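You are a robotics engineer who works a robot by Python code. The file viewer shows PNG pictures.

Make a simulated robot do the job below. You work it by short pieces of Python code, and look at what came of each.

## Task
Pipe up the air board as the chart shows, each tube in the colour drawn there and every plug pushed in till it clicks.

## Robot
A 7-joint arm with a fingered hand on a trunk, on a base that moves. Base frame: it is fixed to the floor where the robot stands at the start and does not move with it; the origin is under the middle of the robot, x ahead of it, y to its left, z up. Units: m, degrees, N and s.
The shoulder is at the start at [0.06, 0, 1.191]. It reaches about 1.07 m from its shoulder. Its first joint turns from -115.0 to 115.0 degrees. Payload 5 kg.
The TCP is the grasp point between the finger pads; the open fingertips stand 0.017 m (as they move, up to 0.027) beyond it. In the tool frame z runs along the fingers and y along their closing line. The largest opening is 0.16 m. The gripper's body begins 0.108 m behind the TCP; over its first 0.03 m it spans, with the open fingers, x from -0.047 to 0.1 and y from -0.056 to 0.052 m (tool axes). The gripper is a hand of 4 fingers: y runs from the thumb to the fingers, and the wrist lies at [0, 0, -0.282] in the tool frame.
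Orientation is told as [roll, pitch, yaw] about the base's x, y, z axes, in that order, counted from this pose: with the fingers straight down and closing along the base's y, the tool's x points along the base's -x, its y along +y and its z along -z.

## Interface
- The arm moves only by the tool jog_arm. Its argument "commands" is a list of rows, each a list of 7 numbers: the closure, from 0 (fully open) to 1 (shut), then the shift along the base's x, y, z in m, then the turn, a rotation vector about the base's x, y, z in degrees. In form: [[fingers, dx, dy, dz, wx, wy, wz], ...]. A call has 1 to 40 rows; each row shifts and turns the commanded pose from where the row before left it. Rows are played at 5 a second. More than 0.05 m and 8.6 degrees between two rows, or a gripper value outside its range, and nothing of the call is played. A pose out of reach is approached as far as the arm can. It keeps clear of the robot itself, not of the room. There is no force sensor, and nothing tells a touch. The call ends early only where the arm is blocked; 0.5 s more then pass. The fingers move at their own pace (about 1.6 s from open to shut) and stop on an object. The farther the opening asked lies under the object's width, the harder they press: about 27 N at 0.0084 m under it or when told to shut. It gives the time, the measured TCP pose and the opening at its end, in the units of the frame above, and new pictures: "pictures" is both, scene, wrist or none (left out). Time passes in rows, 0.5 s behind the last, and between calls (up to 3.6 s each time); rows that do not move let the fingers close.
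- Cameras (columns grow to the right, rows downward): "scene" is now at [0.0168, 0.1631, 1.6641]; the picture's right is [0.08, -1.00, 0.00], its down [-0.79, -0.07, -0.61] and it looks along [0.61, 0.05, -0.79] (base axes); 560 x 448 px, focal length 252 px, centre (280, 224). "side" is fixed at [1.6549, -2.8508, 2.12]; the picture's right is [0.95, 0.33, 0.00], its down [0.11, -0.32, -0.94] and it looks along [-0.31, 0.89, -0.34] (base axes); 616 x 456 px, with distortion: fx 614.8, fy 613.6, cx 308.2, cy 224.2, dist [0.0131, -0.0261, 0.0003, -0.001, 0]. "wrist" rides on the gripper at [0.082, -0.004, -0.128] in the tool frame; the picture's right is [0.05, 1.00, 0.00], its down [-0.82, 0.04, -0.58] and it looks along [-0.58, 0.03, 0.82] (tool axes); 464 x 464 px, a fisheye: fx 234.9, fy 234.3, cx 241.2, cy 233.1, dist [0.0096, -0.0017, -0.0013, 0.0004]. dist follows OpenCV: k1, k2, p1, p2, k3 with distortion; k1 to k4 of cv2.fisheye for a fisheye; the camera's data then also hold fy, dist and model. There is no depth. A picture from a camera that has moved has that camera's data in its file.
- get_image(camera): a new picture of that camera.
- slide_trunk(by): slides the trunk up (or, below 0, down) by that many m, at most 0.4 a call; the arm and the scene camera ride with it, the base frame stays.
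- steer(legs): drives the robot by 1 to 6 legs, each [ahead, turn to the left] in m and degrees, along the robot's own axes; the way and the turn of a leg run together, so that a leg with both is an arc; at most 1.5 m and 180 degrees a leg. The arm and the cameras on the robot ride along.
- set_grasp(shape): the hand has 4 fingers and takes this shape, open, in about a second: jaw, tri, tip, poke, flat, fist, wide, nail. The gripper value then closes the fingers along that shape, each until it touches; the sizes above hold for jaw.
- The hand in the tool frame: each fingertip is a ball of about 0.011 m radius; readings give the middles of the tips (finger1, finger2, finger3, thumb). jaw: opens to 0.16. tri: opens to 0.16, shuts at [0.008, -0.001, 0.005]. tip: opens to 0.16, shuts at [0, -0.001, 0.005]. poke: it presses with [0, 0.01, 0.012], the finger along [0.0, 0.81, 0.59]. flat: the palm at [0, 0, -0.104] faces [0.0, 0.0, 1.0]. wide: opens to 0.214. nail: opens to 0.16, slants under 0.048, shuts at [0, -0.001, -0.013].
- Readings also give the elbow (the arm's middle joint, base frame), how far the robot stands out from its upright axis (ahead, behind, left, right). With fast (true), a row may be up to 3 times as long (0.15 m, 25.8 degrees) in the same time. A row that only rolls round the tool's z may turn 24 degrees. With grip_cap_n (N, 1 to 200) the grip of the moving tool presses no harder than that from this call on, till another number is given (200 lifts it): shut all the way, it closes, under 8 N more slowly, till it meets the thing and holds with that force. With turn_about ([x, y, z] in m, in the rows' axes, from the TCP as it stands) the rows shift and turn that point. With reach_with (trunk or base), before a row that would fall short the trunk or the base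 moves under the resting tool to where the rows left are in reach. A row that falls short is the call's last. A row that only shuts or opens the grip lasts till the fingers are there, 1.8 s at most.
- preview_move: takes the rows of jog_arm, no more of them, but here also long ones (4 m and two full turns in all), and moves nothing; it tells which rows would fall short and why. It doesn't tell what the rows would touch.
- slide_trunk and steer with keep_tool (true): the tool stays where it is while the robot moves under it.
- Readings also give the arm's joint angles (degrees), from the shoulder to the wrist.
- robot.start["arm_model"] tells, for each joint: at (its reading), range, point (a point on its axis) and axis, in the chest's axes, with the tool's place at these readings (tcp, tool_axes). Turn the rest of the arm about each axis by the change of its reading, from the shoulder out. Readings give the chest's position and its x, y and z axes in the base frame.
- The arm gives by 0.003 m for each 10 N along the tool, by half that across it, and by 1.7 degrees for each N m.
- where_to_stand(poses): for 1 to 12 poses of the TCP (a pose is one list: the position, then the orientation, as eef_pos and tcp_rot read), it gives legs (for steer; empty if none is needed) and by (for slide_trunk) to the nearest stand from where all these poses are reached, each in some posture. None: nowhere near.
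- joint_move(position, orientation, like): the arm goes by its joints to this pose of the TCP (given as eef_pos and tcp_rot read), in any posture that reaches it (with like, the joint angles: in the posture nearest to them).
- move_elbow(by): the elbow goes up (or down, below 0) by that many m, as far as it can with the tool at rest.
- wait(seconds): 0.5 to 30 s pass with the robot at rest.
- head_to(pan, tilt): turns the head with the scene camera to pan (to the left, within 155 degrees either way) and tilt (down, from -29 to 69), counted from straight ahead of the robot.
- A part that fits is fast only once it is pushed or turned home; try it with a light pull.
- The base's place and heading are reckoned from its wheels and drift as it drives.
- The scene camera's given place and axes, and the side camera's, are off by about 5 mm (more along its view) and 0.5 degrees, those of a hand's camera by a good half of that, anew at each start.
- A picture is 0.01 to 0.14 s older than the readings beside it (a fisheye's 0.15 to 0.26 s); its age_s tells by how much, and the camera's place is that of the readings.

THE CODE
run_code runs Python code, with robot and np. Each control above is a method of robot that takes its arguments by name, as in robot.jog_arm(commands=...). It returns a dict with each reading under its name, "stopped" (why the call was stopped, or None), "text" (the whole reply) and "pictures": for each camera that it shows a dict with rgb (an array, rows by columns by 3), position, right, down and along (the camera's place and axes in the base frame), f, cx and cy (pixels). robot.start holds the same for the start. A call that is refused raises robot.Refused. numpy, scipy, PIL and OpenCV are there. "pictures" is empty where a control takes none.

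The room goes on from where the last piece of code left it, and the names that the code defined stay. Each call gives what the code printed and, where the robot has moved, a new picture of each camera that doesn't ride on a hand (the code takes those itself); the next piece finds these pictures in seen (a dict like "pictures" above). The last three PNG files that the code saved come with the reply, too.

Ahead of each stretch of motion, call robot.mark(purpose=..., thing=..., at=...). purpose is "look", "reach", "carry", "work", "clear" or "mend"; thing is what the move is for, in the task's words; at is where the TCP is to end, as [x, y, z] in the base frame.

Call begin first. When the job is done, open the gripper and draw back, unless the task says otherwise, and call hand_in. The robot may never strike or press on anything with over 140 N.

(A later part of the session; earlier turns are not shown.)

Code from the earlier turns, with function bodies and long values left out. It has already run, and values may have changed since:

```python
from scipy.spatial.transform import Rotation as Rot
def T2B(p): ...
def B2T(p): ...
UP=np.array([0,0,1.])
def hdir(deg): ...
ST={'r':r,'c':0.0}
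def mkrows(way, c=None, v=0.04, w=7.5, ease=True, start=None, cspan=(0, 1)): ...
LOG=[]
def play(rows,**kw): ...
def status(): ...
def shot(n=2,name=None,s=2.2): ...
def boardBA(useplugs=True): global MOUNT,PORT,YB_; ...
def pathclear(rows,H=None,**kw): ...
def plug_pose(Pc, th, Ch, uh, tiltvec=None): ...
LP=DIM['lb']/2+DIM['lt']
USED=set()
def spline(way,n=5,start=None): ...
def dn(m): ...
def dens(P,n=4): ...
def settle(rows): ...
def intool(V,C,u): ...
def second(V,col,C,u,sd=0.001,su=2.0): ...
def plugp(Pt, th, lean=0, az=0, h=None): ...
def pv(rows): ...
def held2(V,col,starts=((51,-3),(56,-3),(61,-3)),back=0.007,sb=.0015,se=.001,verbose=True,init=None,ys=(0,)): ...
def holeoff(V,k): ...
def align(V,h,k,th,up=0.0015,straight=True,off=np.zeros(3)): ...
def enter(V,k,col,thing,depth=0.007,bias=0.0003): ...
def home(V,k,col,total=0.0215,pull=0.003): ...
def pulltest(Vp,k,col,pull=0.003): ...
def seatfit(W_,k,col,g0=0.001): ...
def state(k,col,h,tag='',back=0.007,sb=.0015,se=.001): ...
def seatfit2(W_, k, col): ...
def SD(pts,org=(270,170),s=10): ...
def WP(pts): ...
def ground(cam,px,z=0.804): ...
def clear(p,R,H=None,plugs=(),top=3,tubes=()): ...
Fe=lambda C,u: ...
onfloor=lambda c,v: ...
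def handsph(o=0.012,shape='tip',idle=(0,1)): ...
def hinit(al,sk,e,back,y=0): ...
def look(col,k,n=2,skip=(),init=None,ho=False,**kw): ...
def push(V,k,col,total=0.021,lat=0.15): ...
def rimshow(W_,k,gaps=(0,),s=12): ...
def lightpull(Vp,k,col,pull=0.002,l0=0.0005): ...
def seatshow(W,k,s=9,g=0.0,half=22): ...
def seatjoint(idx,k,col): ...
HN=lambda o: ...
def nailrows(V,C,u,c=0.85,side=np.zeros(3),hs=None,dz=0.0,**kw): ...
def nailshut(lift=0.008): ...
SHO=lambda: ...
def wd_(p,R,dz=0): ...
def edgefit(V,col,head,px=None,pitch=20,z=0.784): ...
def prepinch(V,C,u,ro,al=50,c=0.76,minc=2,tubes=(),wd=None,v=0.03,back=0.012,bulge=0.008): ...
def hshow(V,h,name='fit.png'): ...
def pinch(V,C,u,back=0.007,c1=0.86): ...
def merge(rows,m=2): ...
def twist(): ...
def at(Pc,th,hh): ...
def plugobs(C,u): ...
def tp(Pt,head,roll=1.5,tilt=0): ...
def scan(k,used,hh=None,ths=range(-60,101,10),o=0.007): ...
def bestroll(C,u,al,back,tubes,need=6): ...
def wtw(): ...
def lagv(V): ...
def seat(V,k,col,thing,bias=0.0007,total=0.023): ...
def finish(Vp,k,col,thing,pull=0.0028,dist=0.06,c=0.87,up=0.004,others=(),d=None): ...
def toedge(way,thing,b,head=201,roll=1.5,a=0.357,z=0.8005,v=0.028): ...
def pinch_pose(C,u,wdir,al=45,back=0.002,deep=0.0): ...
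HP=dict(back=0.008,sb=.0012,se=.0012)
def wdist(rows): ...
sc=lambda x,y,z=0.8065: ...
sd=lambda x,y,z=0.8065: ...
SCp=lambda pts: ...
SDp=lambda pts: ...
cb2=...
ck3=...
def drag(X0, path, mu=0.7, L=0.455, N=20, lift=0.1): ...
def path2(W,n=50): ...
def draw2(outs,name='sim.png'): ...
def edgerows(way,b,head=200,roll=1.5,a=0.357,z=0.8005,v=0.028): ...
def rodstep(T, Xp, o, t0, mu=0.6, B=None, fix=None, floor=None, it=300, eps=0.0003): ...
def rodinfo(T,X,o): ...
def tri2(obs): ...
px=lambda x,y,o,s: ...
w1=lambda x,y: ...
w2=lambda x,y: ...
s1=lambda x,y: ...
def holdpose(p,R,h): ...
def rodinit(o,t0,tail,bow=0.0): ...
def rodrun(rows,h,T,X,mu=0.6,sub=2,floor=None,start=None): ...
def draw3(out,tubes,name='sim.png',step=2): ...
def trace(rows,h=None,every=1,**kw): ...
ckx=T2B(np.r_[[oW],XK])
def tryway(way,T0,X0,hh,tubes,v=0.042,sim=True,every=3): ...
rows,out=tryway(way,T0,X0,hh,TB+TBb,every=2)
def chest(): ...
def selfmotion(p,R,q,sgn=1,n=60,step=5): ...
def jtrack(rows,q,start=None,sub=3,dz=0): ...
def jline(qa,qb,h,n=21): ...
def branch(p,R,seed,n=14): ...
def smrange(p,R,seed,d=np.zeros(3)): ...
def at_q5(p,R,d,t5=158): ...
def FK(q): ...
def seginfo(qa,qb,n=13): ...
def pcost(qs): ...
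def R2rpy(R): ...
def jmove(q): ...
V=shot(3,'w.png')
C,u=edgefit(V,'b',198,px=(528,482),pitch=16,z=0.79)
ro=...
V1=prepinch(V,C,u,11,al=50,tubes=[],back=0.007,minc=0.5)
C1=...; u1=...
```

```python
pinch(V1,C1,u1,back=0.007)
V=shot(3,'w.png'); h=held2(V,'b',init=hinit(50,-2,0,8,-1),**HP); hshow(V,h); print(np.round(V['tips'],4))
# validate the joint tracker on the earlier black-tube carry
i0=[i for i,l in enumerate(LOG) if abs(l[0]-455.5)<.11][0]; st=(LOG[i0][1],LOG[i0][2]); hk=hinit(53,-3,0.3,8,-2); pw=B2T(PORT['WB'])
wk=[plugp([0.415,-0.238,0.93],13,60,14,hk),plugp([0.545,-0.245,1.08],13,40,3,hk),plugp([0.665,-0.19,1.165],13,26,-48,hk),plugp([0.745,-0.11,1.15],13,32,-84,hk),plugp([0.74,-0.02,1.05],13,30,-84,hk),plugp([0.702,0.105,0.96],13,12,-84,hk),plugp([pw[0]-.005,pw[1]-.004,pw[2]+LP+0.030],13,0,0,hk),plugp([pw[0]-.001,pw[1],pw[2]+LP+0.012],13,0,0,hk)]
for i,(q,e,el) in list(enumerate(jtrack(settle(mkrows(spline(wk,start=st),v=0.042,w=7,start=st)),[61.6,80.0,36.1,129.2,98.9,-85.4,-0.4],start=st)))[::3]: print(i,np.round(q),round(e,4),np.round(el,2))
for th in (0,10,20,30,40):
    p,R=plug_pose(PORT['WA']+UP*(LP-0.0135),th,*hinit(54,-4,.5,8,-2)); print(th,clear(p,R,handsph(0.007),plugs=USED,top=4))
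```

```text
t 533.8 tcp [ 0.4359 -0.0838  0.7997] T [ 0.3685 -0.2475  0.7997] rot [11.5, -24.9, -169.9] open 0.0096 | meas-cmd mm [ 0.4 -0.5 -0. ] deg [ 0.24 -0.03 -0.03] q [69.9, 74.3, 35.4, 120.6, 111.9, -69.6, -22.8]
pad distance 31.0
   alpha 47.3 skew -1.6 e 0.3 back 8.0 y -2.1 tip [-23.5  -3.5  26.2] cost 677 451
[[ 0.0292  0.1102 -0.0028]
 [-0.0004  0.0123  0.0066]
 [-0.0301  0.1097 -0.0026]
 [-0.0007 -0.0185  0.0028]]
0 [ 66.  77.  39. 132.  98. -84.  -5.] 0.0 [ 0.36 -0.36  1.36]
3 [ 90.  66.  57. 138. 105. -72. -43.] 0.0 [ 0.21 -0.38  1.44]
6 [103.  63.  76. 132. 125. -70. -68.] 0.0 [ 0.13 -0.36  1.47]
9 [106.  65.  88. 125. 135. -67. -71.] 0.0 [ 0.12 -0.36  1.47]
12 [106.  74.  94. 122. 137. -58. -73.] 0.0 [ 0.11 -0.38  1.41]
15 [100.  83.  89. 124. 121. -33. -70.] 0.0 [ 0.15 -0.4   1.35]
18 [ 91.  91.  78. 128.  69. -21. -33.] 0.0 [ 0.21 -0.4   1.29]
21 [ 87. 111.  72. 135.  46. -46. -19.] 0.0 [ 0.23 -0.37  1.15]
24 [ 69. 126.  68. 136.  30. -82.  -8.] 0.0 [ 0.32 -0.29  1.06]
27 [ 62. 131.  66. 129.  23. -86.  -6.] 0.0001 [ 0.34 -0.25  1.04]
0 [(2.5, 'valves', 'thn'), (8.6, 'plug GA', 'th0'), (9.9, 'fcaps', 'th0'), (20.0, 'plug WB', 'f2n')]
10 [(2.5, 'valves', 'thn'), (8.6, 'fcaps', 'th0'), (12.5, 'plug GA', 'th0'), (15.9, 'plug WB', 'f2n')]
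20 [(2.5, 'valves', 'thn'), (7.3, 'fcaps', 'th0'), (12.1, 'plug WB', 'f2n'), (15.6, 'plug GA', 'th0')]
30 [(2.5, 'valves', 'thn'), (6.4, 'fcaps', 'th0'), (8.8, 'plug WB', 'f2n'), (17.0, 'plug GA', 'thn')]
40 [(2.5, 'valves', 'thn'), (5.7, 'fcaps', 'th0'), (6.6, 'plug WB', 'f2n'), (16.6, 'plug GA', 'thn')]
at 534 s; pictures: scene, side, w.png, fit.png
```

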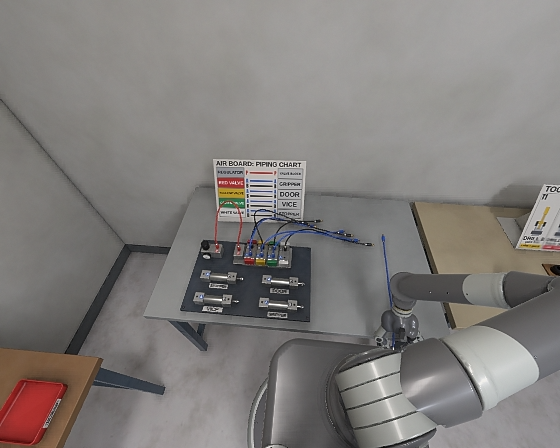

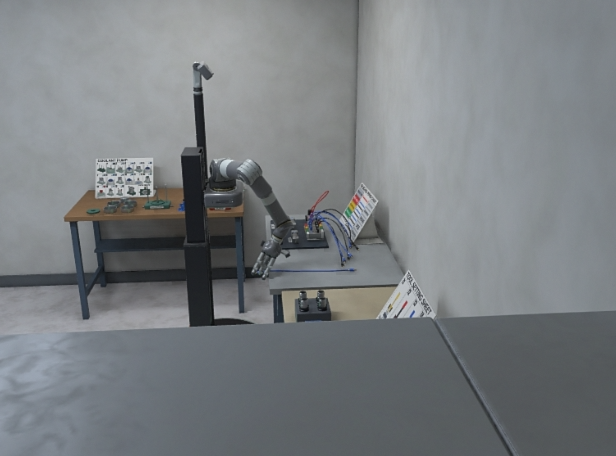

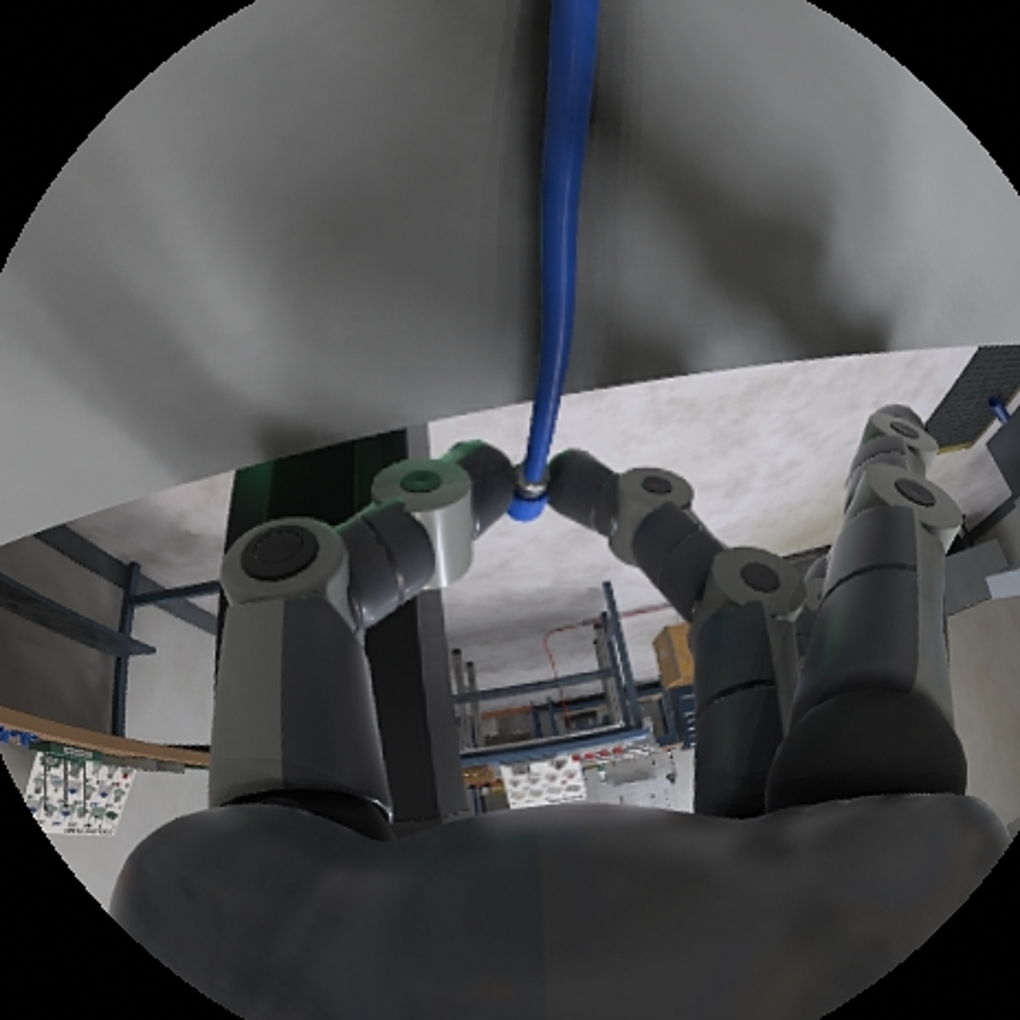

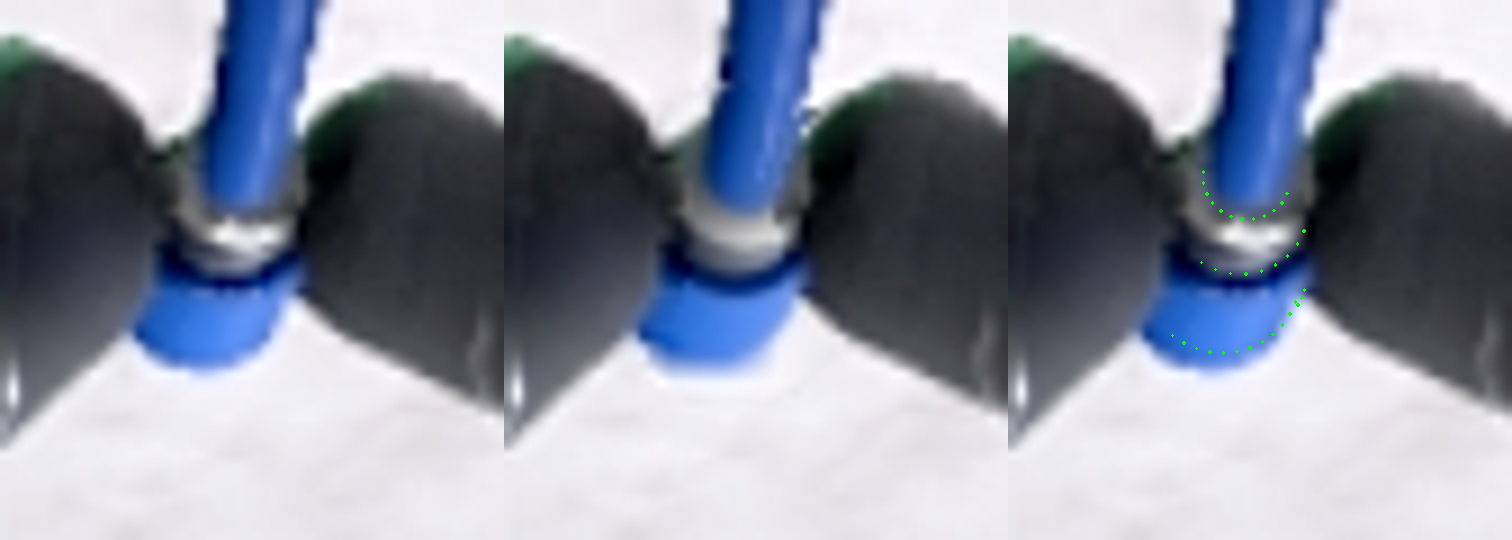

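```python
h=held2(V,'b',init=hinit(52,-3,0,8,-2),**HP)
TH=8; hh=hinit(54,-4,0.5,8,-2); pw=B2T(PORT['WA']); qn=np.array(ST['r']['joint angles'])
o,t0=holdpose(*ST['cmd'],h); T0,X0=rodinit(o,t0,np.array([0.86,-0.277,0.8]))
# refit the two newest arches
oG=B2T(PORT['GA']+UP*0.029); TG,XG=rodstep(out[-1][1],out[-1][2],oG,UP,mu=0,fix=np.array([0.822,-0.178,0.803]),it=1500); cb4=T2B(np.r_[[oG],XG])
TB=[('b2',dens(cb2)),('k3',dens(ck3)),('kx',dens(ckx)),('b4',dens(cb4))]
def jshow(rows,every=2):
    tr=jtrack(rows,np.array(ST['r']['joint angles'])); print('min|q6| %.0f'%min(abs(q[5]) for q,_,_ in tr),'max err %.4f'%max(e for _,e,_ in tr))
    if every:
        for i,(q,e,el) in list(enumerate(tr))[::every]: print(i,np.round(q),np.round(el,2))
end=[plugp([pw[0]-.010,pw[1]-.006,pw[2]+LP+0.030],TH,0,0,hh),plugp([pw[0]-.001,pw[1],pw[2]+LP+0.012],TH,0,0,hh)]
way=[plugp([0.40,-0.26,0.93],0,62,-2,hh),plugp([0.47,-0.25,1.09],0,52,-2,hh),plugp([0.55,-0.16,1.125],0,36,-10,hh),plugp([0.62,-0.03,1.06],2,16,-35,hh),plugp([0.648,0.10,0.965],6,5,-80,hh)]+end
rows,out=tryway(way,T0,X0,hh,TB,every=2); jshow(rows)
```

```text
alpha 51.0 skew -3.1 e 0.1 back 8.2 y -2.5 tip [-25.1  -4.8  24.4] cost 588 471
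24 (0.263, 16, 0.44) ((2.0, 'b4', 'f10'), 22) would fall short: row 15, 16, 17, 18, 19, 20, 21 (row 15: joint 4 at its end (1 is at the shoulder); short by 0.038 m and 5.0 degr
min|q6| 8 max err 0.0671
0 [ 73.  72.  38. 123. 111. -68. -26.] [ 0.31 -0.37  1.39]
2 [ 86.  63.  48. 131. 112. -63. -42.] [ 0.23 -0.37  1.45]
4 [ 99.  57.  61. 133. 122. -62. -60.] [ 0.16 -0.35  1.5 ]
6 [106.  50.  73. 133. 134. -65. -67.] [ 0.13 -0.32  1.54]
8 [109.  45.  85. 132. 143. -65. -66.] [ 0.12 -0.29  1.57]
10 [110.  45.  92. 136. 141. -55. -61.] [ 0.12 -0.28  1.58]
12 [105.  41.  91. 143. 123. -32. -50.] [ 0.14 -0.27  1.6 ]
14 [ 91.  48.  81. 147.  65. -33.   7.] [ 0.21 -0.31  1.56]
16 [ 76.  71.  69. 147.  43. -63.  29.] [ 0.3  -0.37  1.42]
18 [ 62.  86.  59. 147.  33. -84.  38.] [ 0.39 -0.34  1.31]
20 [ 48.  97.  56. 141.  34. -99.  41.] [ 0.46 -0.28  1.23]
22 [ 41. 102.  54. 133.  32. -99.  41.] [ 0.48 -0.24  1.2 ]
at 534 s; pictures: scene, side
```

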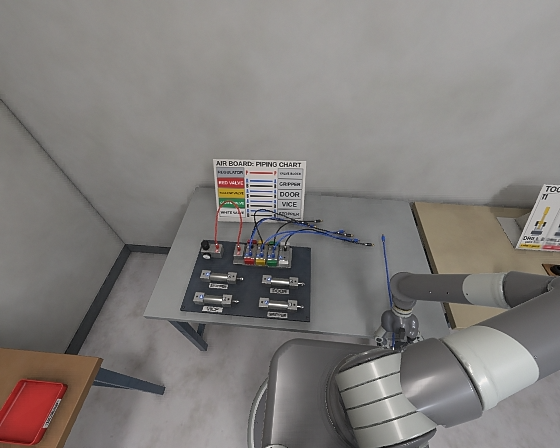

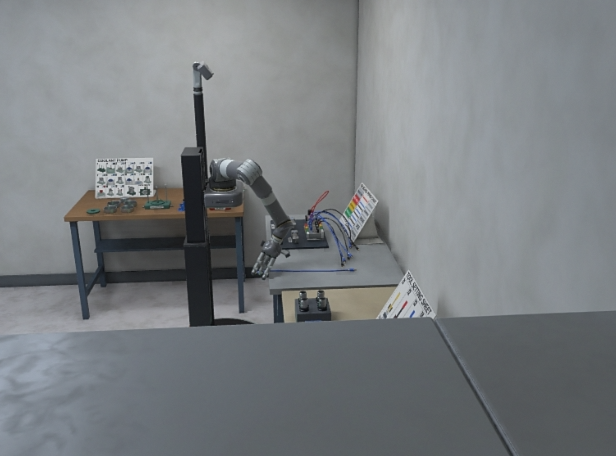

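```python
def jscore(rows,q):
    tr=jtrack(rows,q,sub=2); return 'q6 %.0f err %.3f q1max %.0f elz %.2f-%.2f'%(min(-q[5] for q,_,_ in tr),max(e for _,e,_ in tr),max(q[0] for q,_,_ in tr),min(el[2] for _,_,el in tr),max(el[2] for _,_,el in tr))
ch,Rc=chest(); br=branch(*ST['cmd'],qn,n=10); qs_=[qn]+[min(br,key=lambda x:abs(x[1][2]-z))[0] for z in (1.3,1.2)]; print(np.round(qs_))
cands={
'A':[plugp([0.41,-0.27,0.93],0,64,-2,hh),plugp([0.49,-0.27,1.09],0,60,-2,hh),plugp([0.58,-0.17,1.12],0,55,-2,hh),plugp([0.645,-0.03,1.06],2,38,-2,hh),plugp([0.655,0.10,0.965],6,14,-10,hh)],
'B':[plugp([0.41,-0.29,0.93],0,60,-2,hh),plugp([0.50,-0.33,1.09],5,35,-2,hh),plugp([0.61,-0.25,1.12],15,12,-20,hh),plugp([0.68,-0.08,1.04],20,5,-60,hh),plugp([0.662,0.09,0.955],14,3,-80,hh)],
'C':[plugp([0.41,-0.27,0.93],-5,64,-2,hh),plugp([0.50,-0.27,1.10],-15,50,-2,hh),plugp([0.60,-0.20,1.12],-20,35,0,hh),plugp([0.665,-0.05,1.04],-15,22,10,hh),plugp([0.66,0.10,0.955],-3,10,10,hh)],
'D':[plugp([0.41,-0.27,0.92],0,66,-2,hh),plugp([0.47,-0.26,1.07],0,70,-2,hh),plugp([0.55,-0.13,1.09],0,70,-5,hh),plugp([0.62,0.01,1.03],2,48,-5,hh),plugp([0.645,0.12,0.955],6,18,-10,hh)]}
for nm,w__ in cands.items():
    rw=settle(mkrows(spline(w__+end),v=0.042,w=7)); print(nm,len(rw),wdist(rw),pv(rw)[:60]); print('   ',[jscore(rw,q) for q in qs_])
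```

```text
[[  70.   74.   35.  121.  112.  -70.  -23.]
 [  85.   88.   49.  121.  110.  -95.  -14.]
 [  96.  104.   59.  121.  112. -121.   -6.]]
A 25 (0.329, 20, 0.462) every row is in reach
    ['q6 30 err 0.000 q1max 100 elz 1.32-1.59', 'q6 66 err 0.000 q1max 106 elz 1.22-1.49', 'q6 96 err 0.000 q1max 109 elz 1.11-1.38']
B 27 (0.318, 21, 0.442) would fall short: row 10, 11, 12, 23 (row 10: joint 1, 5 at 
    ['q6 -96 err 0.043 q1max 112 elz 1.33-1.60', 'q6 -96 err 0.043 q1max 112 elz 1.30-1.60', 'q6 -96 err 0.043 q1max 112 elz 1.19-1.60']
C 25 (0.343, 20, 0.441) every row is in reach
    ['q6 45 err 0.000 q1max 102 elz 1.36-1.64', 'q6 80 err 0.000 q1max 106 elz 1.29-1.51', 'q6 99 err 0.000 q1max 108 elz 1.20-1.38']
D 25 (0.335, 20, 0.487) every row is in reach
    ['q6 30 err 0.000 q1max 94 elz 1.34-1.57', 'q6 63 err 0.000 q1max 103 elz 1.25-1.49', 'q6 93 err 0.000 q1max 107 elz 1.14-1.40']
at 534 s; pictures: scene, side
```

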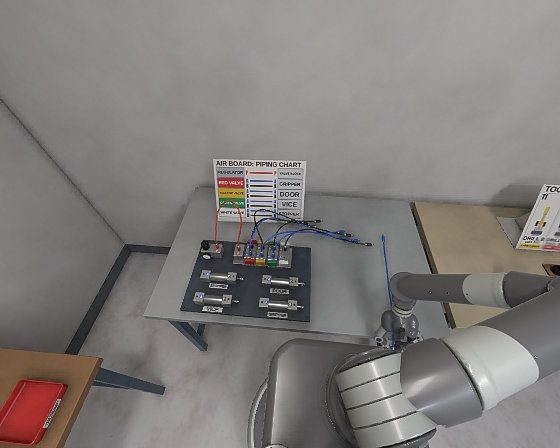

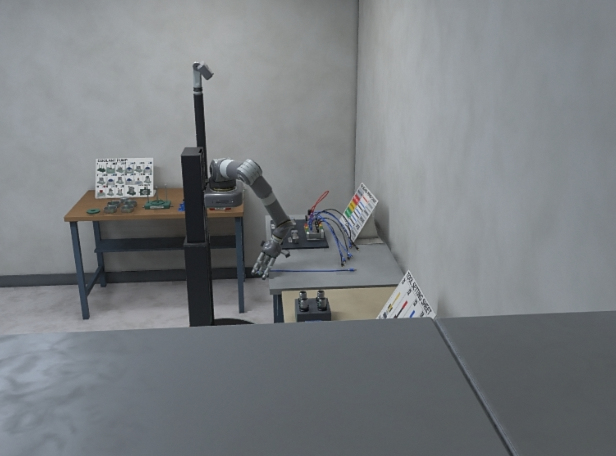

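```python
TH=4
end=[plugp([pw[0]-.012,pw[1]-.006,pw[2]+LP+0.030],TH,0,0,hh),plugp([pw[0]-.001,pw[1],pw[2]+LP+0.012],TH,0,0,hh)]
way=[plugp([0.40,-0.275,0.93],-5,62,-2,hh),plugp([0.455,-0.29,1.09],-15,50,-2,hh),plugp([0.53,-0.24,1.175],-22,40,0,hh),plugp([0.625,-0.07,1.07],-18,24,5,hh),plugp([0.648,0.09,0.965],-6,10,10,hh)]+end
rows,out=tryway(way,T0,X0,hh,TB,every=2); jshow(rows,0)
```

```text
26 (0.321, 16, 0.439) ((8.8, 'b4', 'f10'), 24) every row is in reach
0 tip [ 0.878 -0.281  0.808] span 0.496 pitch -3 head 19 top [ 0.428 -0.257  0.822]
2 tip [ 0.883 -0.28   0.808] span 0.478 pitch -4 head 20 top [ 0.45  -0.269  0.902]
4 tip [ 0.879 -0.278  0.804] span 0.454 pitch 13 head 24 top [ 0.469 -0.284  0.983]
6 tip [ 0.857 -0.29   0.802] span 0.408 pitch 28 head 24 top [ 0.469 -0.294  1.063]
8 tip [ 0.818 -0.289  0.802] span 0.334 pitch 47 head 23 top [ 0.527 -0.285  1.139]
10 tip [ 0.757 -0.28   0.802] span 0.227 pitch 71 head 7 top [ 0.574 -0.251  1.197]
12 tip [ 0.743 -0.268  0.802] span 0.180 pitch 75 head 302 top [ 0.621 -0.19   1.2  ]
14 tip [ 0.743 -0.267  0.802] span 0.192 pitch 58 head 270 top [ 0.671 -0.132  1.162]
16 tip [ 0.743 -0.267  0.802] span 0.229 pitch 40 head 265 top [ 0.689 -0.074  1.117]
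18 tip [ 0.743 -0.267  0.802] span 0.282 pitch 28 head 267 top [ 0.698 -0.015  1.074]
20 tip [ 0.744 -0.267  0.802] span 0.348 pitch 26 head 278 top [0.708 0.029 1.041]
22 tip [ 0.743 -0.261  0.802] span 0.409 pitch 23 head 303 top [0.673 0.077 1.008]
24 tip [ 0.741 -0.251  0.802] span 0.427 pitch 14 head 302 top [0.681 0.109 0.968]
25 tip [ 0.741 -0.251  0.802] span 0.427 pitch 14 head 302 top [0.681 0.109 0.968]
min|q6| 50 max err 0.0173
at 534 s; pictures: scene, side, sim.png
```

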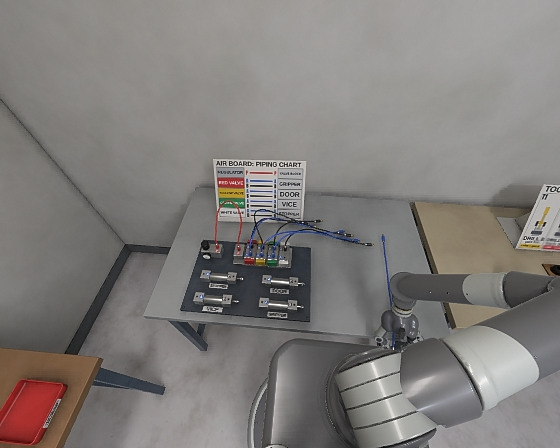

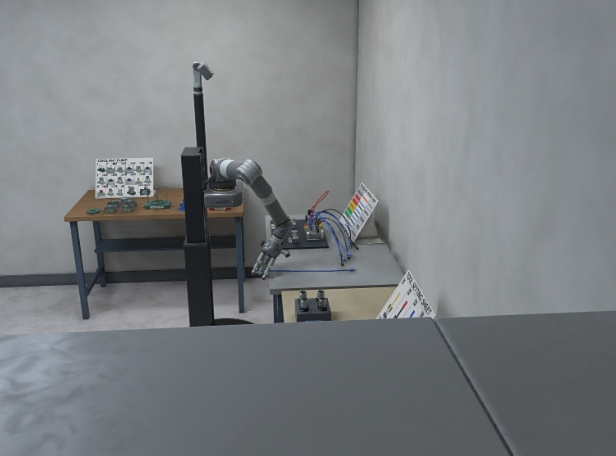

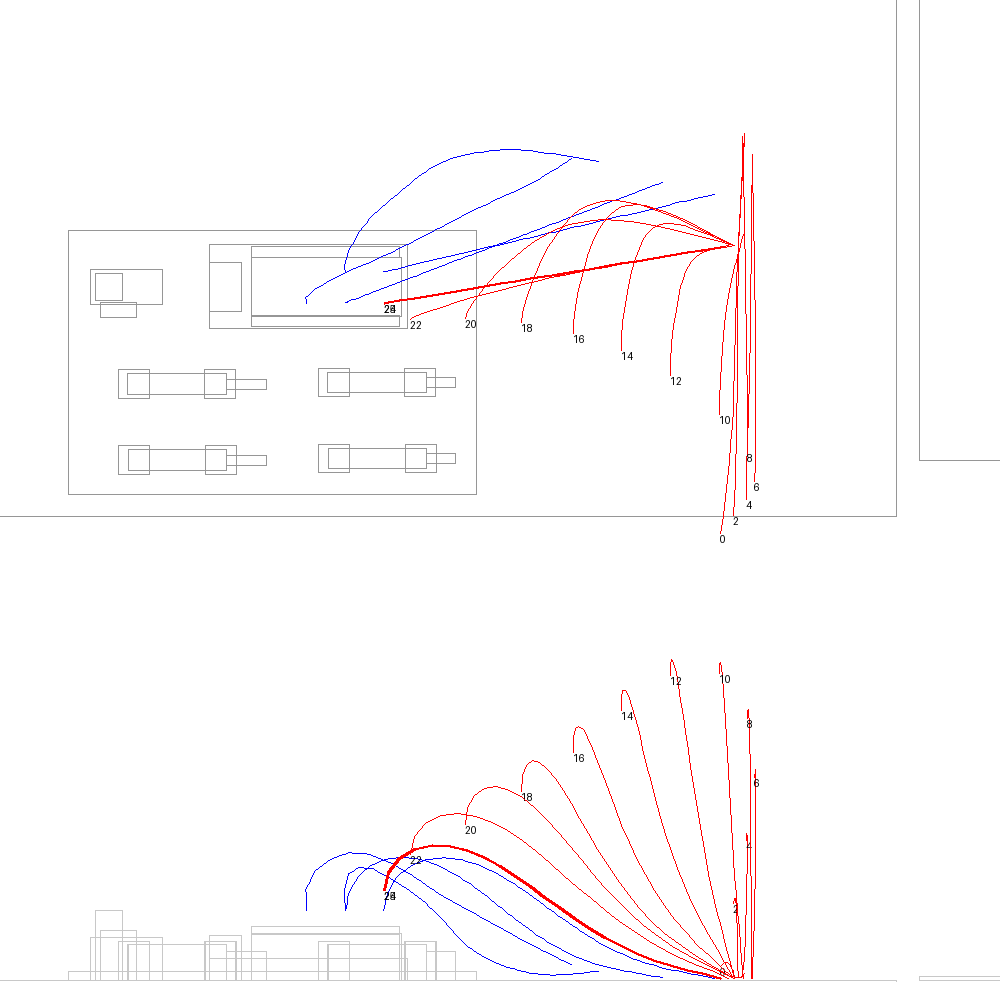

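```python
way=[plugp([0.39,-0.28,0.93],-5,62,-2,hh),plugp([0.425,-0.31,1.10],-18,52,-2,hh),plugp([0.49,-0.275,1.205],-28,46,0,hh),plugp([0.615,-0.08,1.085],-22,28,5,hh),plugp([0.648,0.09,0.965],-6,10,10,hh)]+end
rows,out=tryway(way,T0,X0,hh,TB,every=3); jshow(rows,2)
```

```text
28 (0.331, 22, 0.439) ((8.8, 'b4', 'f10'), 26) would fall short: row 10, 11, 12 (row 10: joint 1, 5 at its end (1 is at the shoulder); short by 0.005 m and 0.0 degrees; another 
min|q6| 31 max err 0.0221
0 [ 73.  71.  38. 123. 111. -68. -25.] [ 0.31 -0.37  1.4 ]
2 [ 88.  61.  48. 132. 111. -63. -42.] [ 0.22 -0.37  1.47]
4 [101.  52.  61. 136. 117. -59. -56.] [ 0.15 -0.33  1.52]
6 [111.  42.  74. 138. 125. -58. -58.] [ 0.12 -0.28  1.58]
8 [112.  14.  76. 138. 147. -43. -73.] [ 0.17 -0.13  1.67]
10 [ 51.  -4.  19. 135. 164. -44. -80.] [ 0.19 -0.02  1.69]
12 [ 32.  -5.  13. 134. 161. -45. -61.] [ 0.18 -0.01  1.69]
14 [ 28.  -1.  20. 137. 148. -38. -42.] [ 0.21 -0.02  1.69]
16 [ 22.   7.  23. 140. 125. -31. -14.] [ 0.25 -0.03  1.68]
18 [ 14.  17.  22. 141.  95. -32.  22.] [ 0.32 -0.04  1.66]
20 [  9.  28.  25. 141.  74. -42.  53.] [ 0.39 -0.03  1.63]
22 [  4.  41.  28. 142.  60. -61.  76.] [ 0.46 -0.02  1.57]
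24 [ -2.  55.  26. 140.  52. -83.  91.] [0.51 0.01 1.49]
26 [ -5.  65.  24. 132.  48. -88.  93.] [0.54 0.03 1.43]
at 534 s; pictures: scene, side
```

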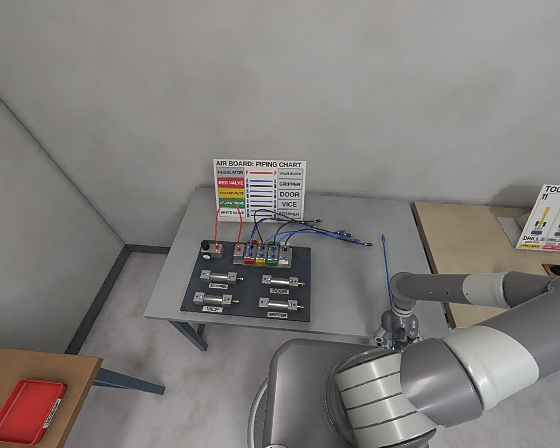

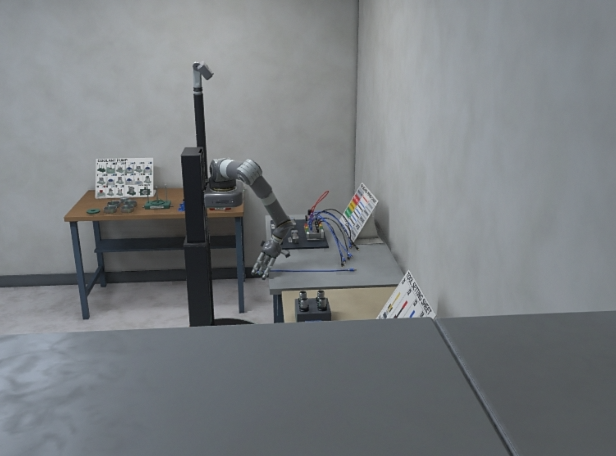

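```python
def jscore(rows,q):
    tr=jtrack(rows,q,sub=2); return 'q6 %.0f err %.3f q1max %.0f q5max %.0f elz %.2f-%.2f'%(min(-q[5] for q,_,_ in tr),max(e for _,e,_ in tr),max(q[0] for q,_,_ in tr),max(q[4] for q,_,_ in tr),min(el[2] for _,_,el in tr),max(el[2] for _,_,el in tr))
cands={
'E':[plugp([0.35,-0.26,0.94],-5,78,-2,hh),plugp([0.36,-0.27,1.09],-8,82,-2,hh),plugp([0.45,-0.22,1.16],-15,70,0,hh),plugp([0.595,-0.06,1.07],-15,40,5,hh),plugp([0.645,0.09,0.965],-5,14,10,hh)],
'F':[plugp([0.34,-0.26,0.94],-5,78,-2,hh),plugp([0.335,-0.27,1.07],-8,84,-2,hh),plugp([0.43,-0.21,1.12],-12,74,0,hh),plugp([0.585,-0.06,1.05],-12,44,5,hh),plugp([0.645,0.09,0.96],-4,15,10,hh)],
'G':[plugp([0.37,-0.26,0.94],-5,74,-2,hh),plugp([0.40,-0.26,1.10],-10,74,-2,hh),plugp([0.48,-0.20,1.18],-18,64,0,hh),plugp([0.61,-0.05,1.075],-15,36,5,hh),plugp([0.648,0.095,0.965],-5,12,10,hh)]}
for nm,w__ in cands.items():
    rw=settle(mkrows(spline(w__+end),v=0.042,w=7)); print(nm,len(rw),wdist(rw),pv(rw)[:60],jscore(rw,qn)); o_=rodrun(rw,hh,T0,X0,sub=1); print('   ',rodinfo(o_[-1][1],o_[-1][2],o_[-1][0]))
```

```text
E 26 (0.336, 21, 0.443) every row is in reach q6 48 err 0.000 q1max 91 q5max 162 elz 1.39-1.66
    tip [ 0.758 -0.248  0.802] span 0.427 pitch 14 head 305 top [0.683 0.11  0.968]
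F 25 (0.338, 20, 0.442) every row is in reach q6 48 err 0.000 q1max 91 q5max 159 elz 1.38-1.64
    tip [ 0.755 -0.248  0.802] span 0.427 pitch 14 head 304 top [0.683 0.11  0.968]
G 26 (0.336, 21, 0.442) every row is in reach q6 46 err 0.000 q1max 94 q5max 162 elz 1.39-1.67
    tip [ 0.747 -0.247  0.802] span 0.424 pitch 15 head 303 top [0.682 0.111 0.97 ]
at 534 s; pictures: scene, side
```

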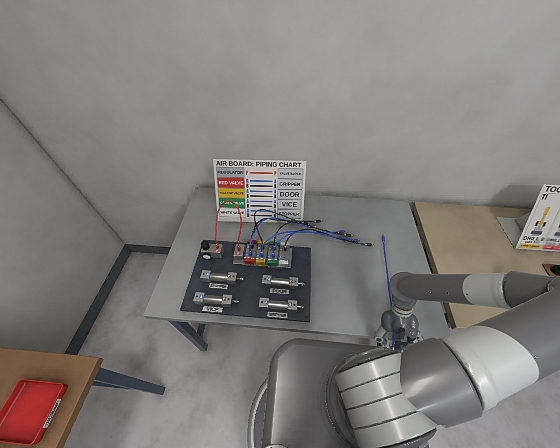

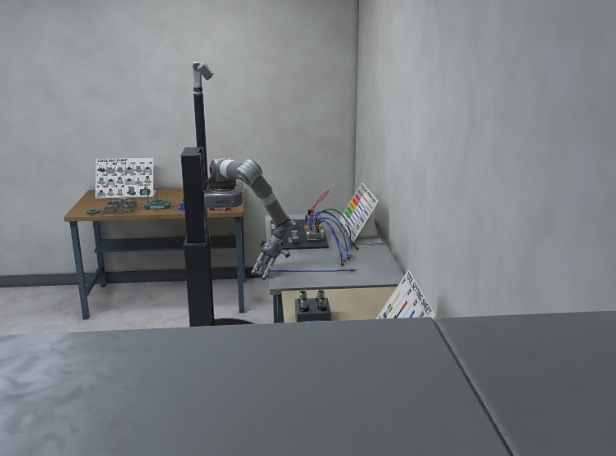

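```python
cands={
'H':[plugp([0.31,-0.27,0.92],-3,82,-2,hh),plugp([0.27,-0.29,1.06],-5,92,-2,hh),plugp([0.39,-0.23,1.11],-10,78,0,hh),plugp([0.575,-0.07,1.045],-12,46,5,hh),plugp([0.645,0.09,0.96],-4,15,10,hh)],
'I':[plugp([0.30,-0.27,0.90],-3,82,-2,hh),plugp([0.24,-0.29,1.01],-5,92,-2,hh),plugp([0.36,-0.23,1.08],-10,80,0,hh),plugp([0.565,-0.07,1.035],-12,48,5,hh),plugp([0.645,0.09,0.96],-4,15,10,hh)]}
for nm,w__ in cands.items():
    rw=settle(mkrows(spline(w__+end),v=0.042,w=7)); print(nm,len(rw),wdist(rw),pv(rw)[:90],jscore(rw,qn)); o_=rodrun(rw,hh,T0,X0,sub=1); print('   ',[np.round(x[2][-1,:2],2).tolist() for x in o_[::3]],rodinfo(o_[-1][1],o_[-1][2],o_[-1][0]))
```

```text
H 27 (0.338, 22, 0.443) every row is in reach q6 47 err 0.000 q1max 92 q5max 159 elz 1.38-1.64
    [[0.87, -0.28], [0.8, -0.28], [0.71, -0.29], [0.73, -0.28], [0.73, -0.28], [0.73, -0.28], [0.73, -0.28], [0.73, -0.28], [0.73, -0.25]] tip [ 0.732 -0.253  0.802] span 0.427 pitch 14 head 301 top [0.68  0.109 0.968]
I 27 (0.338, 22, 0.443) every row is in reach q6 49 err 0.000 q1max 92 q5max 153 elz 1.38-1.63
    [[0.86, -0.28], [0.79, -0.28], [0.7, -0.3], [0.74, -0.27], [0.81, -0.24], [0.81, -0.24], [0.8, -0.24], [0.8, -0.24], [0.8, -0.24]] tip [ 0.802 -0.235  0.802] span 0.426 pitch 14 head 311 top [0.69  0.112 0.969]
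at 534 s; pictures: scene, side
```

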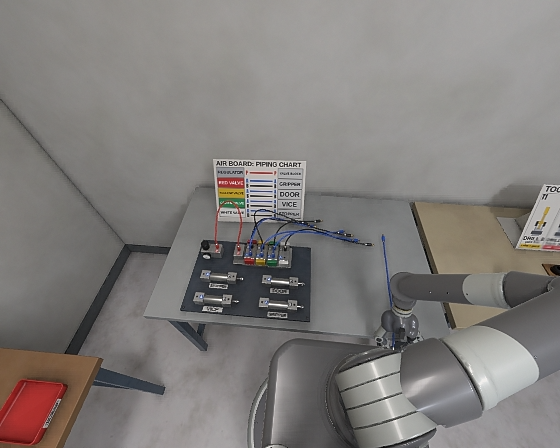

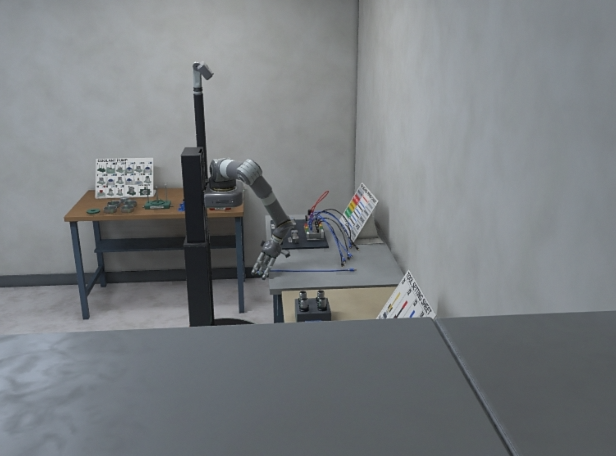

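```python
cands={
'J':[plugp([0.42,-0.255,0.93],0,60,-2,hh),plugp([0.545,-0.25,1.09],-5,40,-5,hh),plugp([0.645,-0.19,1.19],-10,22,-50,hh),plugp([0.69,-0.10,1.175],-12,22,-100,hh),plugp([0.70,0.0,1.06],-10,18,-100,hh),plugp([0.668,0.11,0.96],0,6,-100,hh)],
'K':[plugp([0.42,-0.255,0.93],0,60,-2,hh),plugp([0.545,-0.25,1.09],-10,40,-5,hh),plugp([0.645,-0.19,1.19],-25,20,-50,hh),plugp([0.68,-0.10,1.17],-30,16,-100,hh),plugp([0.68,0.0,1.06],-25,12,-100,hh),plugp([0.66,0.11,0.96],-8,4,-100,hh)],
'L':[plugp([0.42,-0.255,0.93],5,60,-2,hh),plugp([0.545,-0.25,1.09],10,40,-5,hh),plugp([0.655,-0.19,1.19],13,22,-50,hh),plugp([0.70,-0.10,1.17],13,26,-102,hh),plugp([0.715,0.0,1.055],13,22,-102,hh),plugp([0.675,0.11,0.96],8,6,-100,hh)]}
for nm,w__ in cands.items():
    rw=settle(mkrows(spline(w__+end),v=0.042,w=7)); print(nm,len(rw),wdist(rw),pv(rw)[:90]); [print('     ',jscore(rw,q)) for q in qs_]
    for mu in (0.4,0.7): o_=rodrun(rw,hh,T0,X0,sub=1,mu=mu); print('   ',rodinfo(o_[-1][1],o_[-1][2],o_[-1][0]))
```

```text
J 28 (0.287, 17, 0.441) would fall short: row 17, 18, 19, 20, 21, 22, 23, 24, 25 (row 17: joint 4 at its end (1 is
      q6 12 err 0.019 q1max 111 q5max 130 elz 1.22-1.61
      q6 64 err 0.018 q1max 108 q5max 122 elz 1.13-1.41
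      q6 95 err 0.017 q1max 111 q5max 125 elz 1.02-1.28
    tip [ 0.664 -0.252  0.802] span 0.422 pitch 15 head 292 top [0.67  0.111 0.971]
    tip [ 0.663 -0.251  0.802] span 0.421 pitch 15 head 292 top [0.669 0.089 0.972]
K 28 (0.295, 17, 0.441) would fall short: row 18, 20, 21, 22, 23 (row 18: joint 4 at its end (1 is at the shoulder
      q6 16 err 0.004 q1max 109 q5max 125 elz 1.37-1.68
      q6 71 err 0.004 q1max 108 q5max 119 elz 1.30-1.51
      q6 102 err 0.003 q1max 111 q5max 123 elz 1.19-1.35
    tip [ 0.645 -0.241  0.802] span 0.412 pitch 17 head 289 top [0.666 0.093 0.979]
    tip [ 0.645 -0.24   0.802] span 0.411 pitch 17 head 289 top [0.666 0.093 0.979]
L 29 (0.327, 23, 0.443) every row is in reach
      q6 -101 err 0.001 q1max 109 q5max 164 elz 1.34-1.53
      q6 51 err 0.000 q1max 109 q5max 133 elz 0.94-1.36
      q6 78 err 0.000 q1max 112 q5max 133 elz 0.94-1.23
    tip [ 0.669 -0.255  0.802] span 0.425 pitch 15 head 293 top [0.671 0.109 0.969]
    tip [ 0.679 -0.259  0.802] span 0.429 pitch 14 head 294 top [0.672 0.107 0.966]
at 534 s; pictures: scene, side
```

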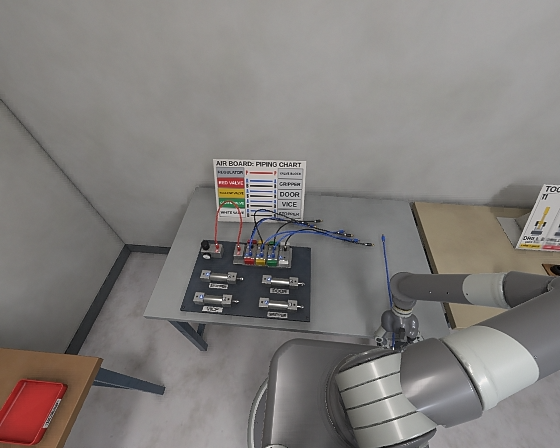

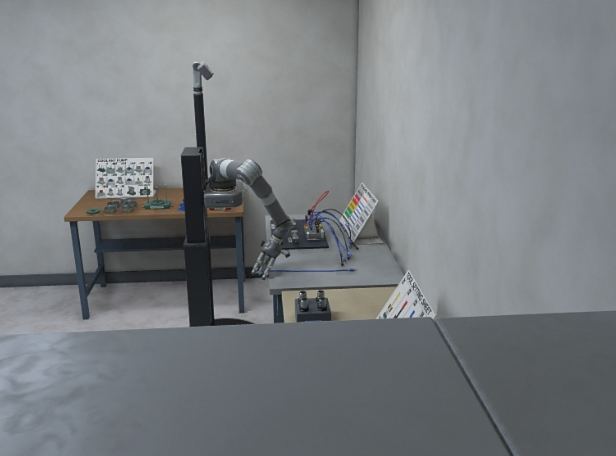

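```python
wM=[plugp([0.42,-0.255,0.93],2,60,-2,hh),plugp([0.545,-0.25,1.09],3,40,-5,hh),plugp([0.655,-0.19,1.19],3,22,-50,hh),plugp([0.71,-0.10,1.17],3,26,-104,hh),plugp([0.725,0.0,1.055],3,22,-104,hh),plugp([0.68,0.11,0.96],3,6,-100,hh)]
rw=settle(mkrows(spline(wM+end),v=0.042,w=7)); print(len(rw),wdist(rw),pv(rw)[:90],pathclear(rw,H=handsph(0.008),plugs=USED,tubes=TB)); [print('     ',jscore(rw,q)) for q in qs_]
for mu in (0.4,0.7): o_=rodrun(rw,hh,T0,X0,sub=1,mu=mu); print('   ',rodinfo(o_[-1][1],o_[-1][2],o_[-1][0]))
print(B2T(np.array(ST['r']['elbow'])))
```

```text
29 (0.325, 18, 0.441) every row is in reach ((8.8, 'b4', 'f10'), 27)
      q6 -101 err 0.008 q1max 110 q5max 164 elz 1.34-1.62
      q6 55 err 0.000 q1max 109 q5max 127 elz 0.98-1.38
      q6 83 err 0.000 q1max 111 q5max 128 elz 0.94-1.25
    tip [ 0.679 -0.256  0.802] span 0.426 pitch 14 head 294 top [0.672 0.109 0.968]
    tip [ 0.679 -0.256  0.802] span 0.426 pitch 14 head 294 top [0.672 0.109 0.969]
[ 0.3242 -0.3628  1.3806]
at 534 s; pictures: scene, side
```

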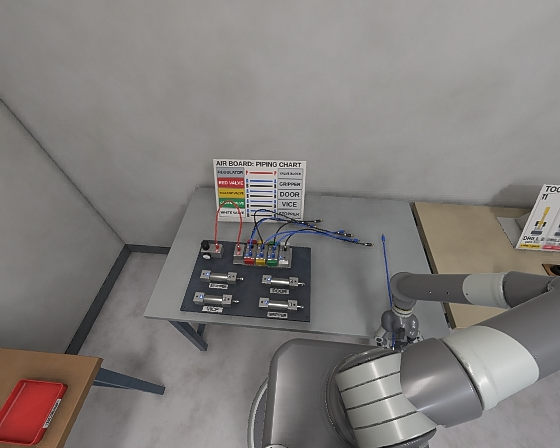

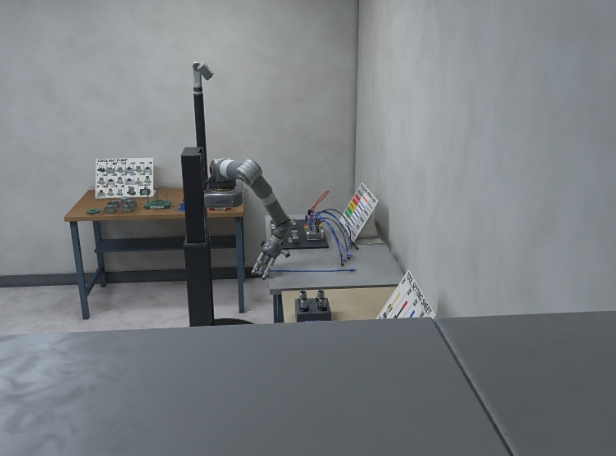

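```python
k='WA'; thing='blue tube plug into white valve A'
robot.mark(purpose='carry',thing='blue tube plug to white valve A',at=[float(x) for x in end[-1][0]])
r=robot.move_elbow(by=-0.09); ST['r']=r; status(); print(B2T(np.array(r['elbow'])))
rw=settle(mkrows(spline(wM+end),v=0.042,w=7)); t=pv(rw); print(t,jscore(rw,np.array(r['joint angles'])))
if t.startswith('every'):
    play(rw[:13]); status(); print(B2T(np.array(ST['r']['elbow']))); rest=rw[13:]; sc_=jscore(rest,np.array(ST['r']['joint angles'])); print(sc_,pv(rest))
    if float(sc_.split()[1])>30 and pv(rest).startswith('every'):
        play(rest); status(); V,h=look('b',k,init=hh); print(np.round(V['tips'],4))
```

```text
t 535.2 tcp [ 0.4349 -0.0841  0.7984] T [ 0.3675 -0.2473  0.7984] rot [11.6, -25.1, -170.1] open 0.0096 | meas-cmd mm [-0.6 -0.8 -1.3] deg [ 0.11  0.15 -0.19] q [84.8, 87.5, 49.0, 120.7, 110.0, -94.3, -14.7]
[ 0.2359 -0.3969  1.2874]
every row is in reach q6 54 err 0.000 q1max 109 q5max 127 elz 0.98-1.39
t 538.3 tcp [0.6674 0.0483 1.1865] T [ 0.6332 -0.2163  1.1865] rot [-13.7, 33.1, -160.0] open 0.0096 | meas-cmd mm [1.5 0.3 0.6] deg [0.02 0.32 0.2 ] q [105.5, 84.0, 105.1, 127.3, 122.9, -73.9, -46.5]
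[ 0.1075 -0.3984  1.3479]
q6 55 err 0.000 q1max 105 q5max 116 elz 0.98-1.33 every row is in reach
t 543.0 tcp [0.5504 0.4153 0.9056] T [0.6689 0.1672 0.9056] rot [6.7, 54.1, -144.9] open 0.0092 | meas-cmd mm [1.2 0.6 1.5] deg [ 0.21 -0.21 -0.22] q [41.4, 107.5, 57.0, 131.8, 34.2, -106.5, 40.7]
loc {'stB': [0.0, 0.0]} dv [-0.13 -0.75 -0.54  0.03 -0.07  0.07]
   alpha 53.5 skew -4.9 e 0.6 back 8.4 y -2.1 tip [-25.8  -5.3  23.7] cost 465 495
tip-hole (a,b,z) mm [ 0.6  0.7 12.5] lean (a,b) deg [0.6 1. ]
tcp(vis)-cmd mm [1.2 0.  0.7]
[[ 0.0296  0.096   0.0049]
 [-0.0004  0.0123  0.0066]
 [-0.0298  0.0958  0.0041]
 [-0.0007 -0.0185  0.0028]]
at 543 s; pictures: scene, side, w.png, fit.png
```

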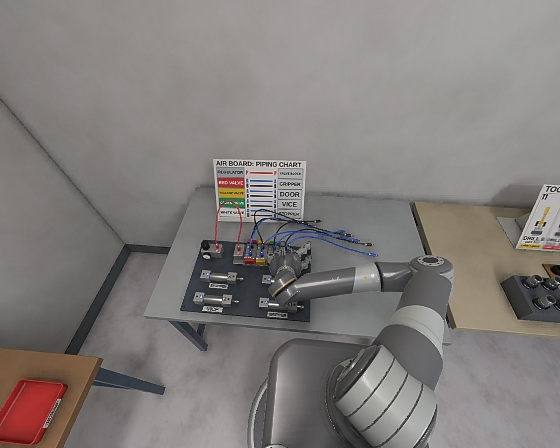

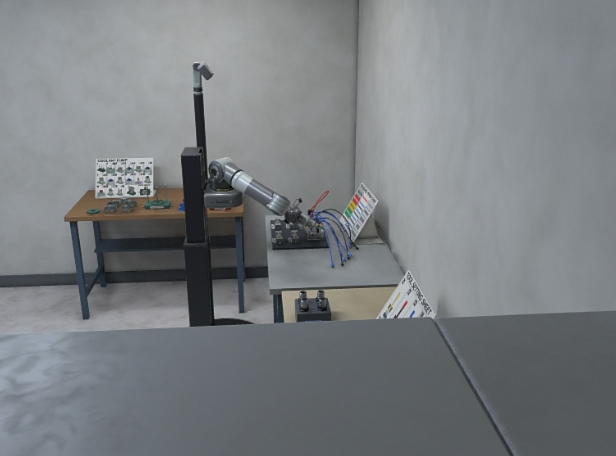

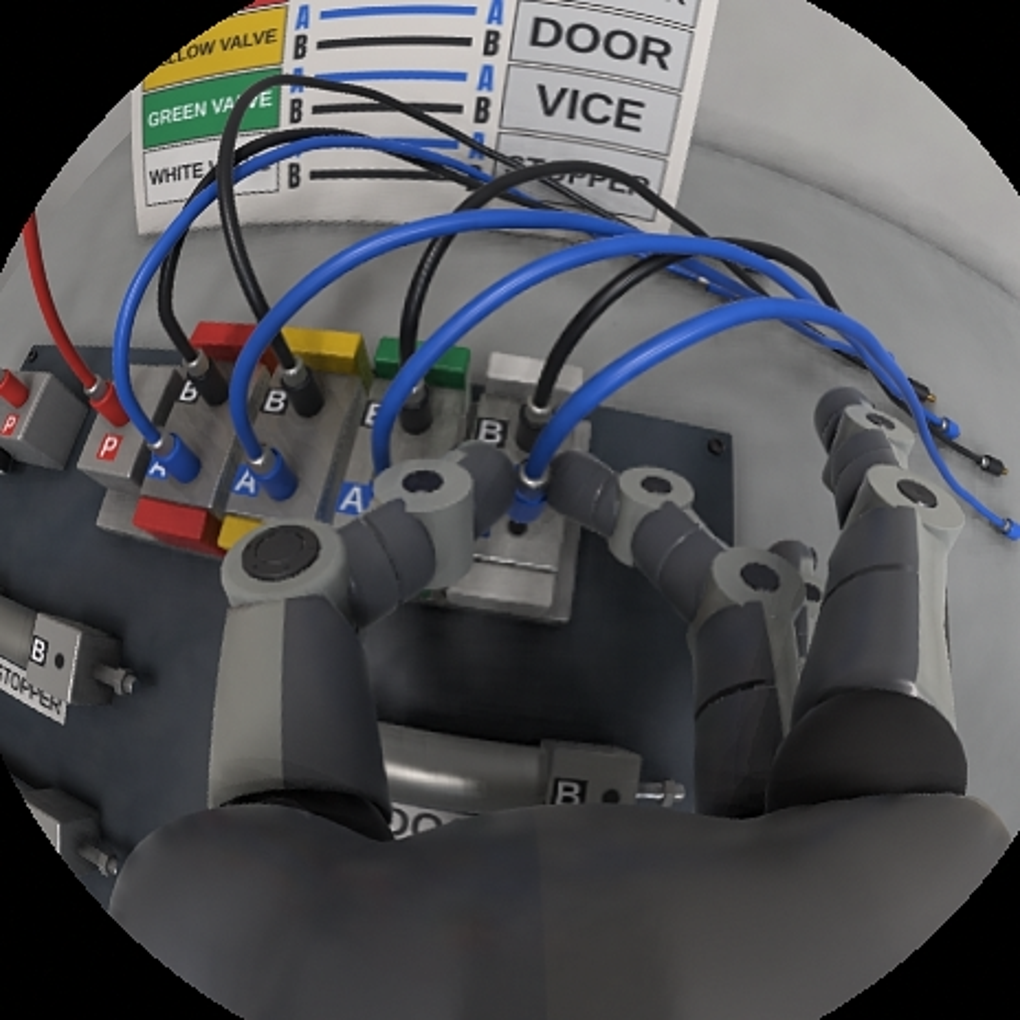

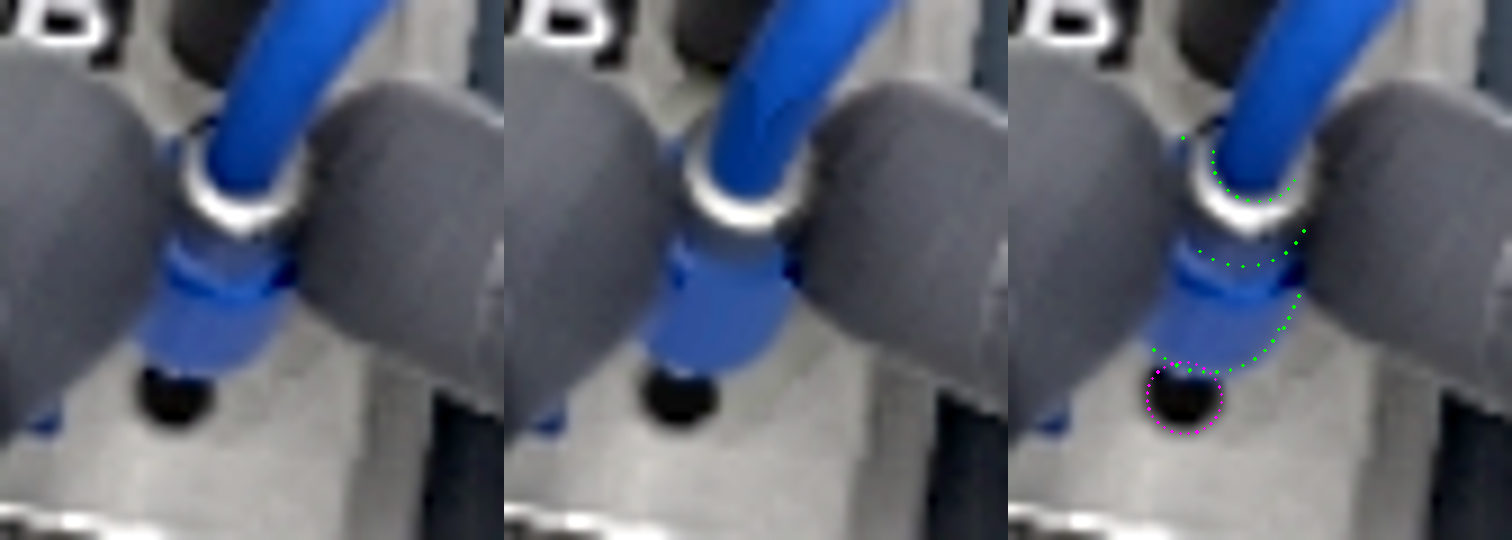

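```python
off=holeoff(V,k); w_=hdir(203+TH)
align(V,h,k,TH,up=0.0025,off=off+w_*0.0006)
V,h=look('b',k,init=h,ho=True)
```

```text
hole shift px [-0.14 -0.48] mm [0.4 0.2 0. ] gain 30
t 544.0 tcp [0.5496 0.4154 0.8947] T [0.6682 0.1676 0.8947] rot [7.8, 52.8, -143.4] open 0.0092 | meas-cmd mm [0.7 0.8 0.4] deg [ 0.12  0.3  -0.22] q [40.8, 107.3, 56.4, 130.8, 34.6, -105.4, 40.0]
loc {'stB': [-0.0, 0.1]} dv [-1.48 -0.57  0.42  0.1   0.09  0.11]
   alpha 53.4 skew -4.6 e 0.5 back 8.2 y -2.0 tip [-25.7  -5.1  23.7] cost 411 491
tip-hole (a,b,z) mm [-0.5  1.   1.5] lean (a,b) deg [-0.4 -0. ]
hole shift px [-1.39  0.52] mm [-0.7  1.   0. ] gain 24
tcp(vis)-cmd mm [ 1.1  1.  -0.5]
at 544 s; pictures: scene, side, w.png, fit.png
```

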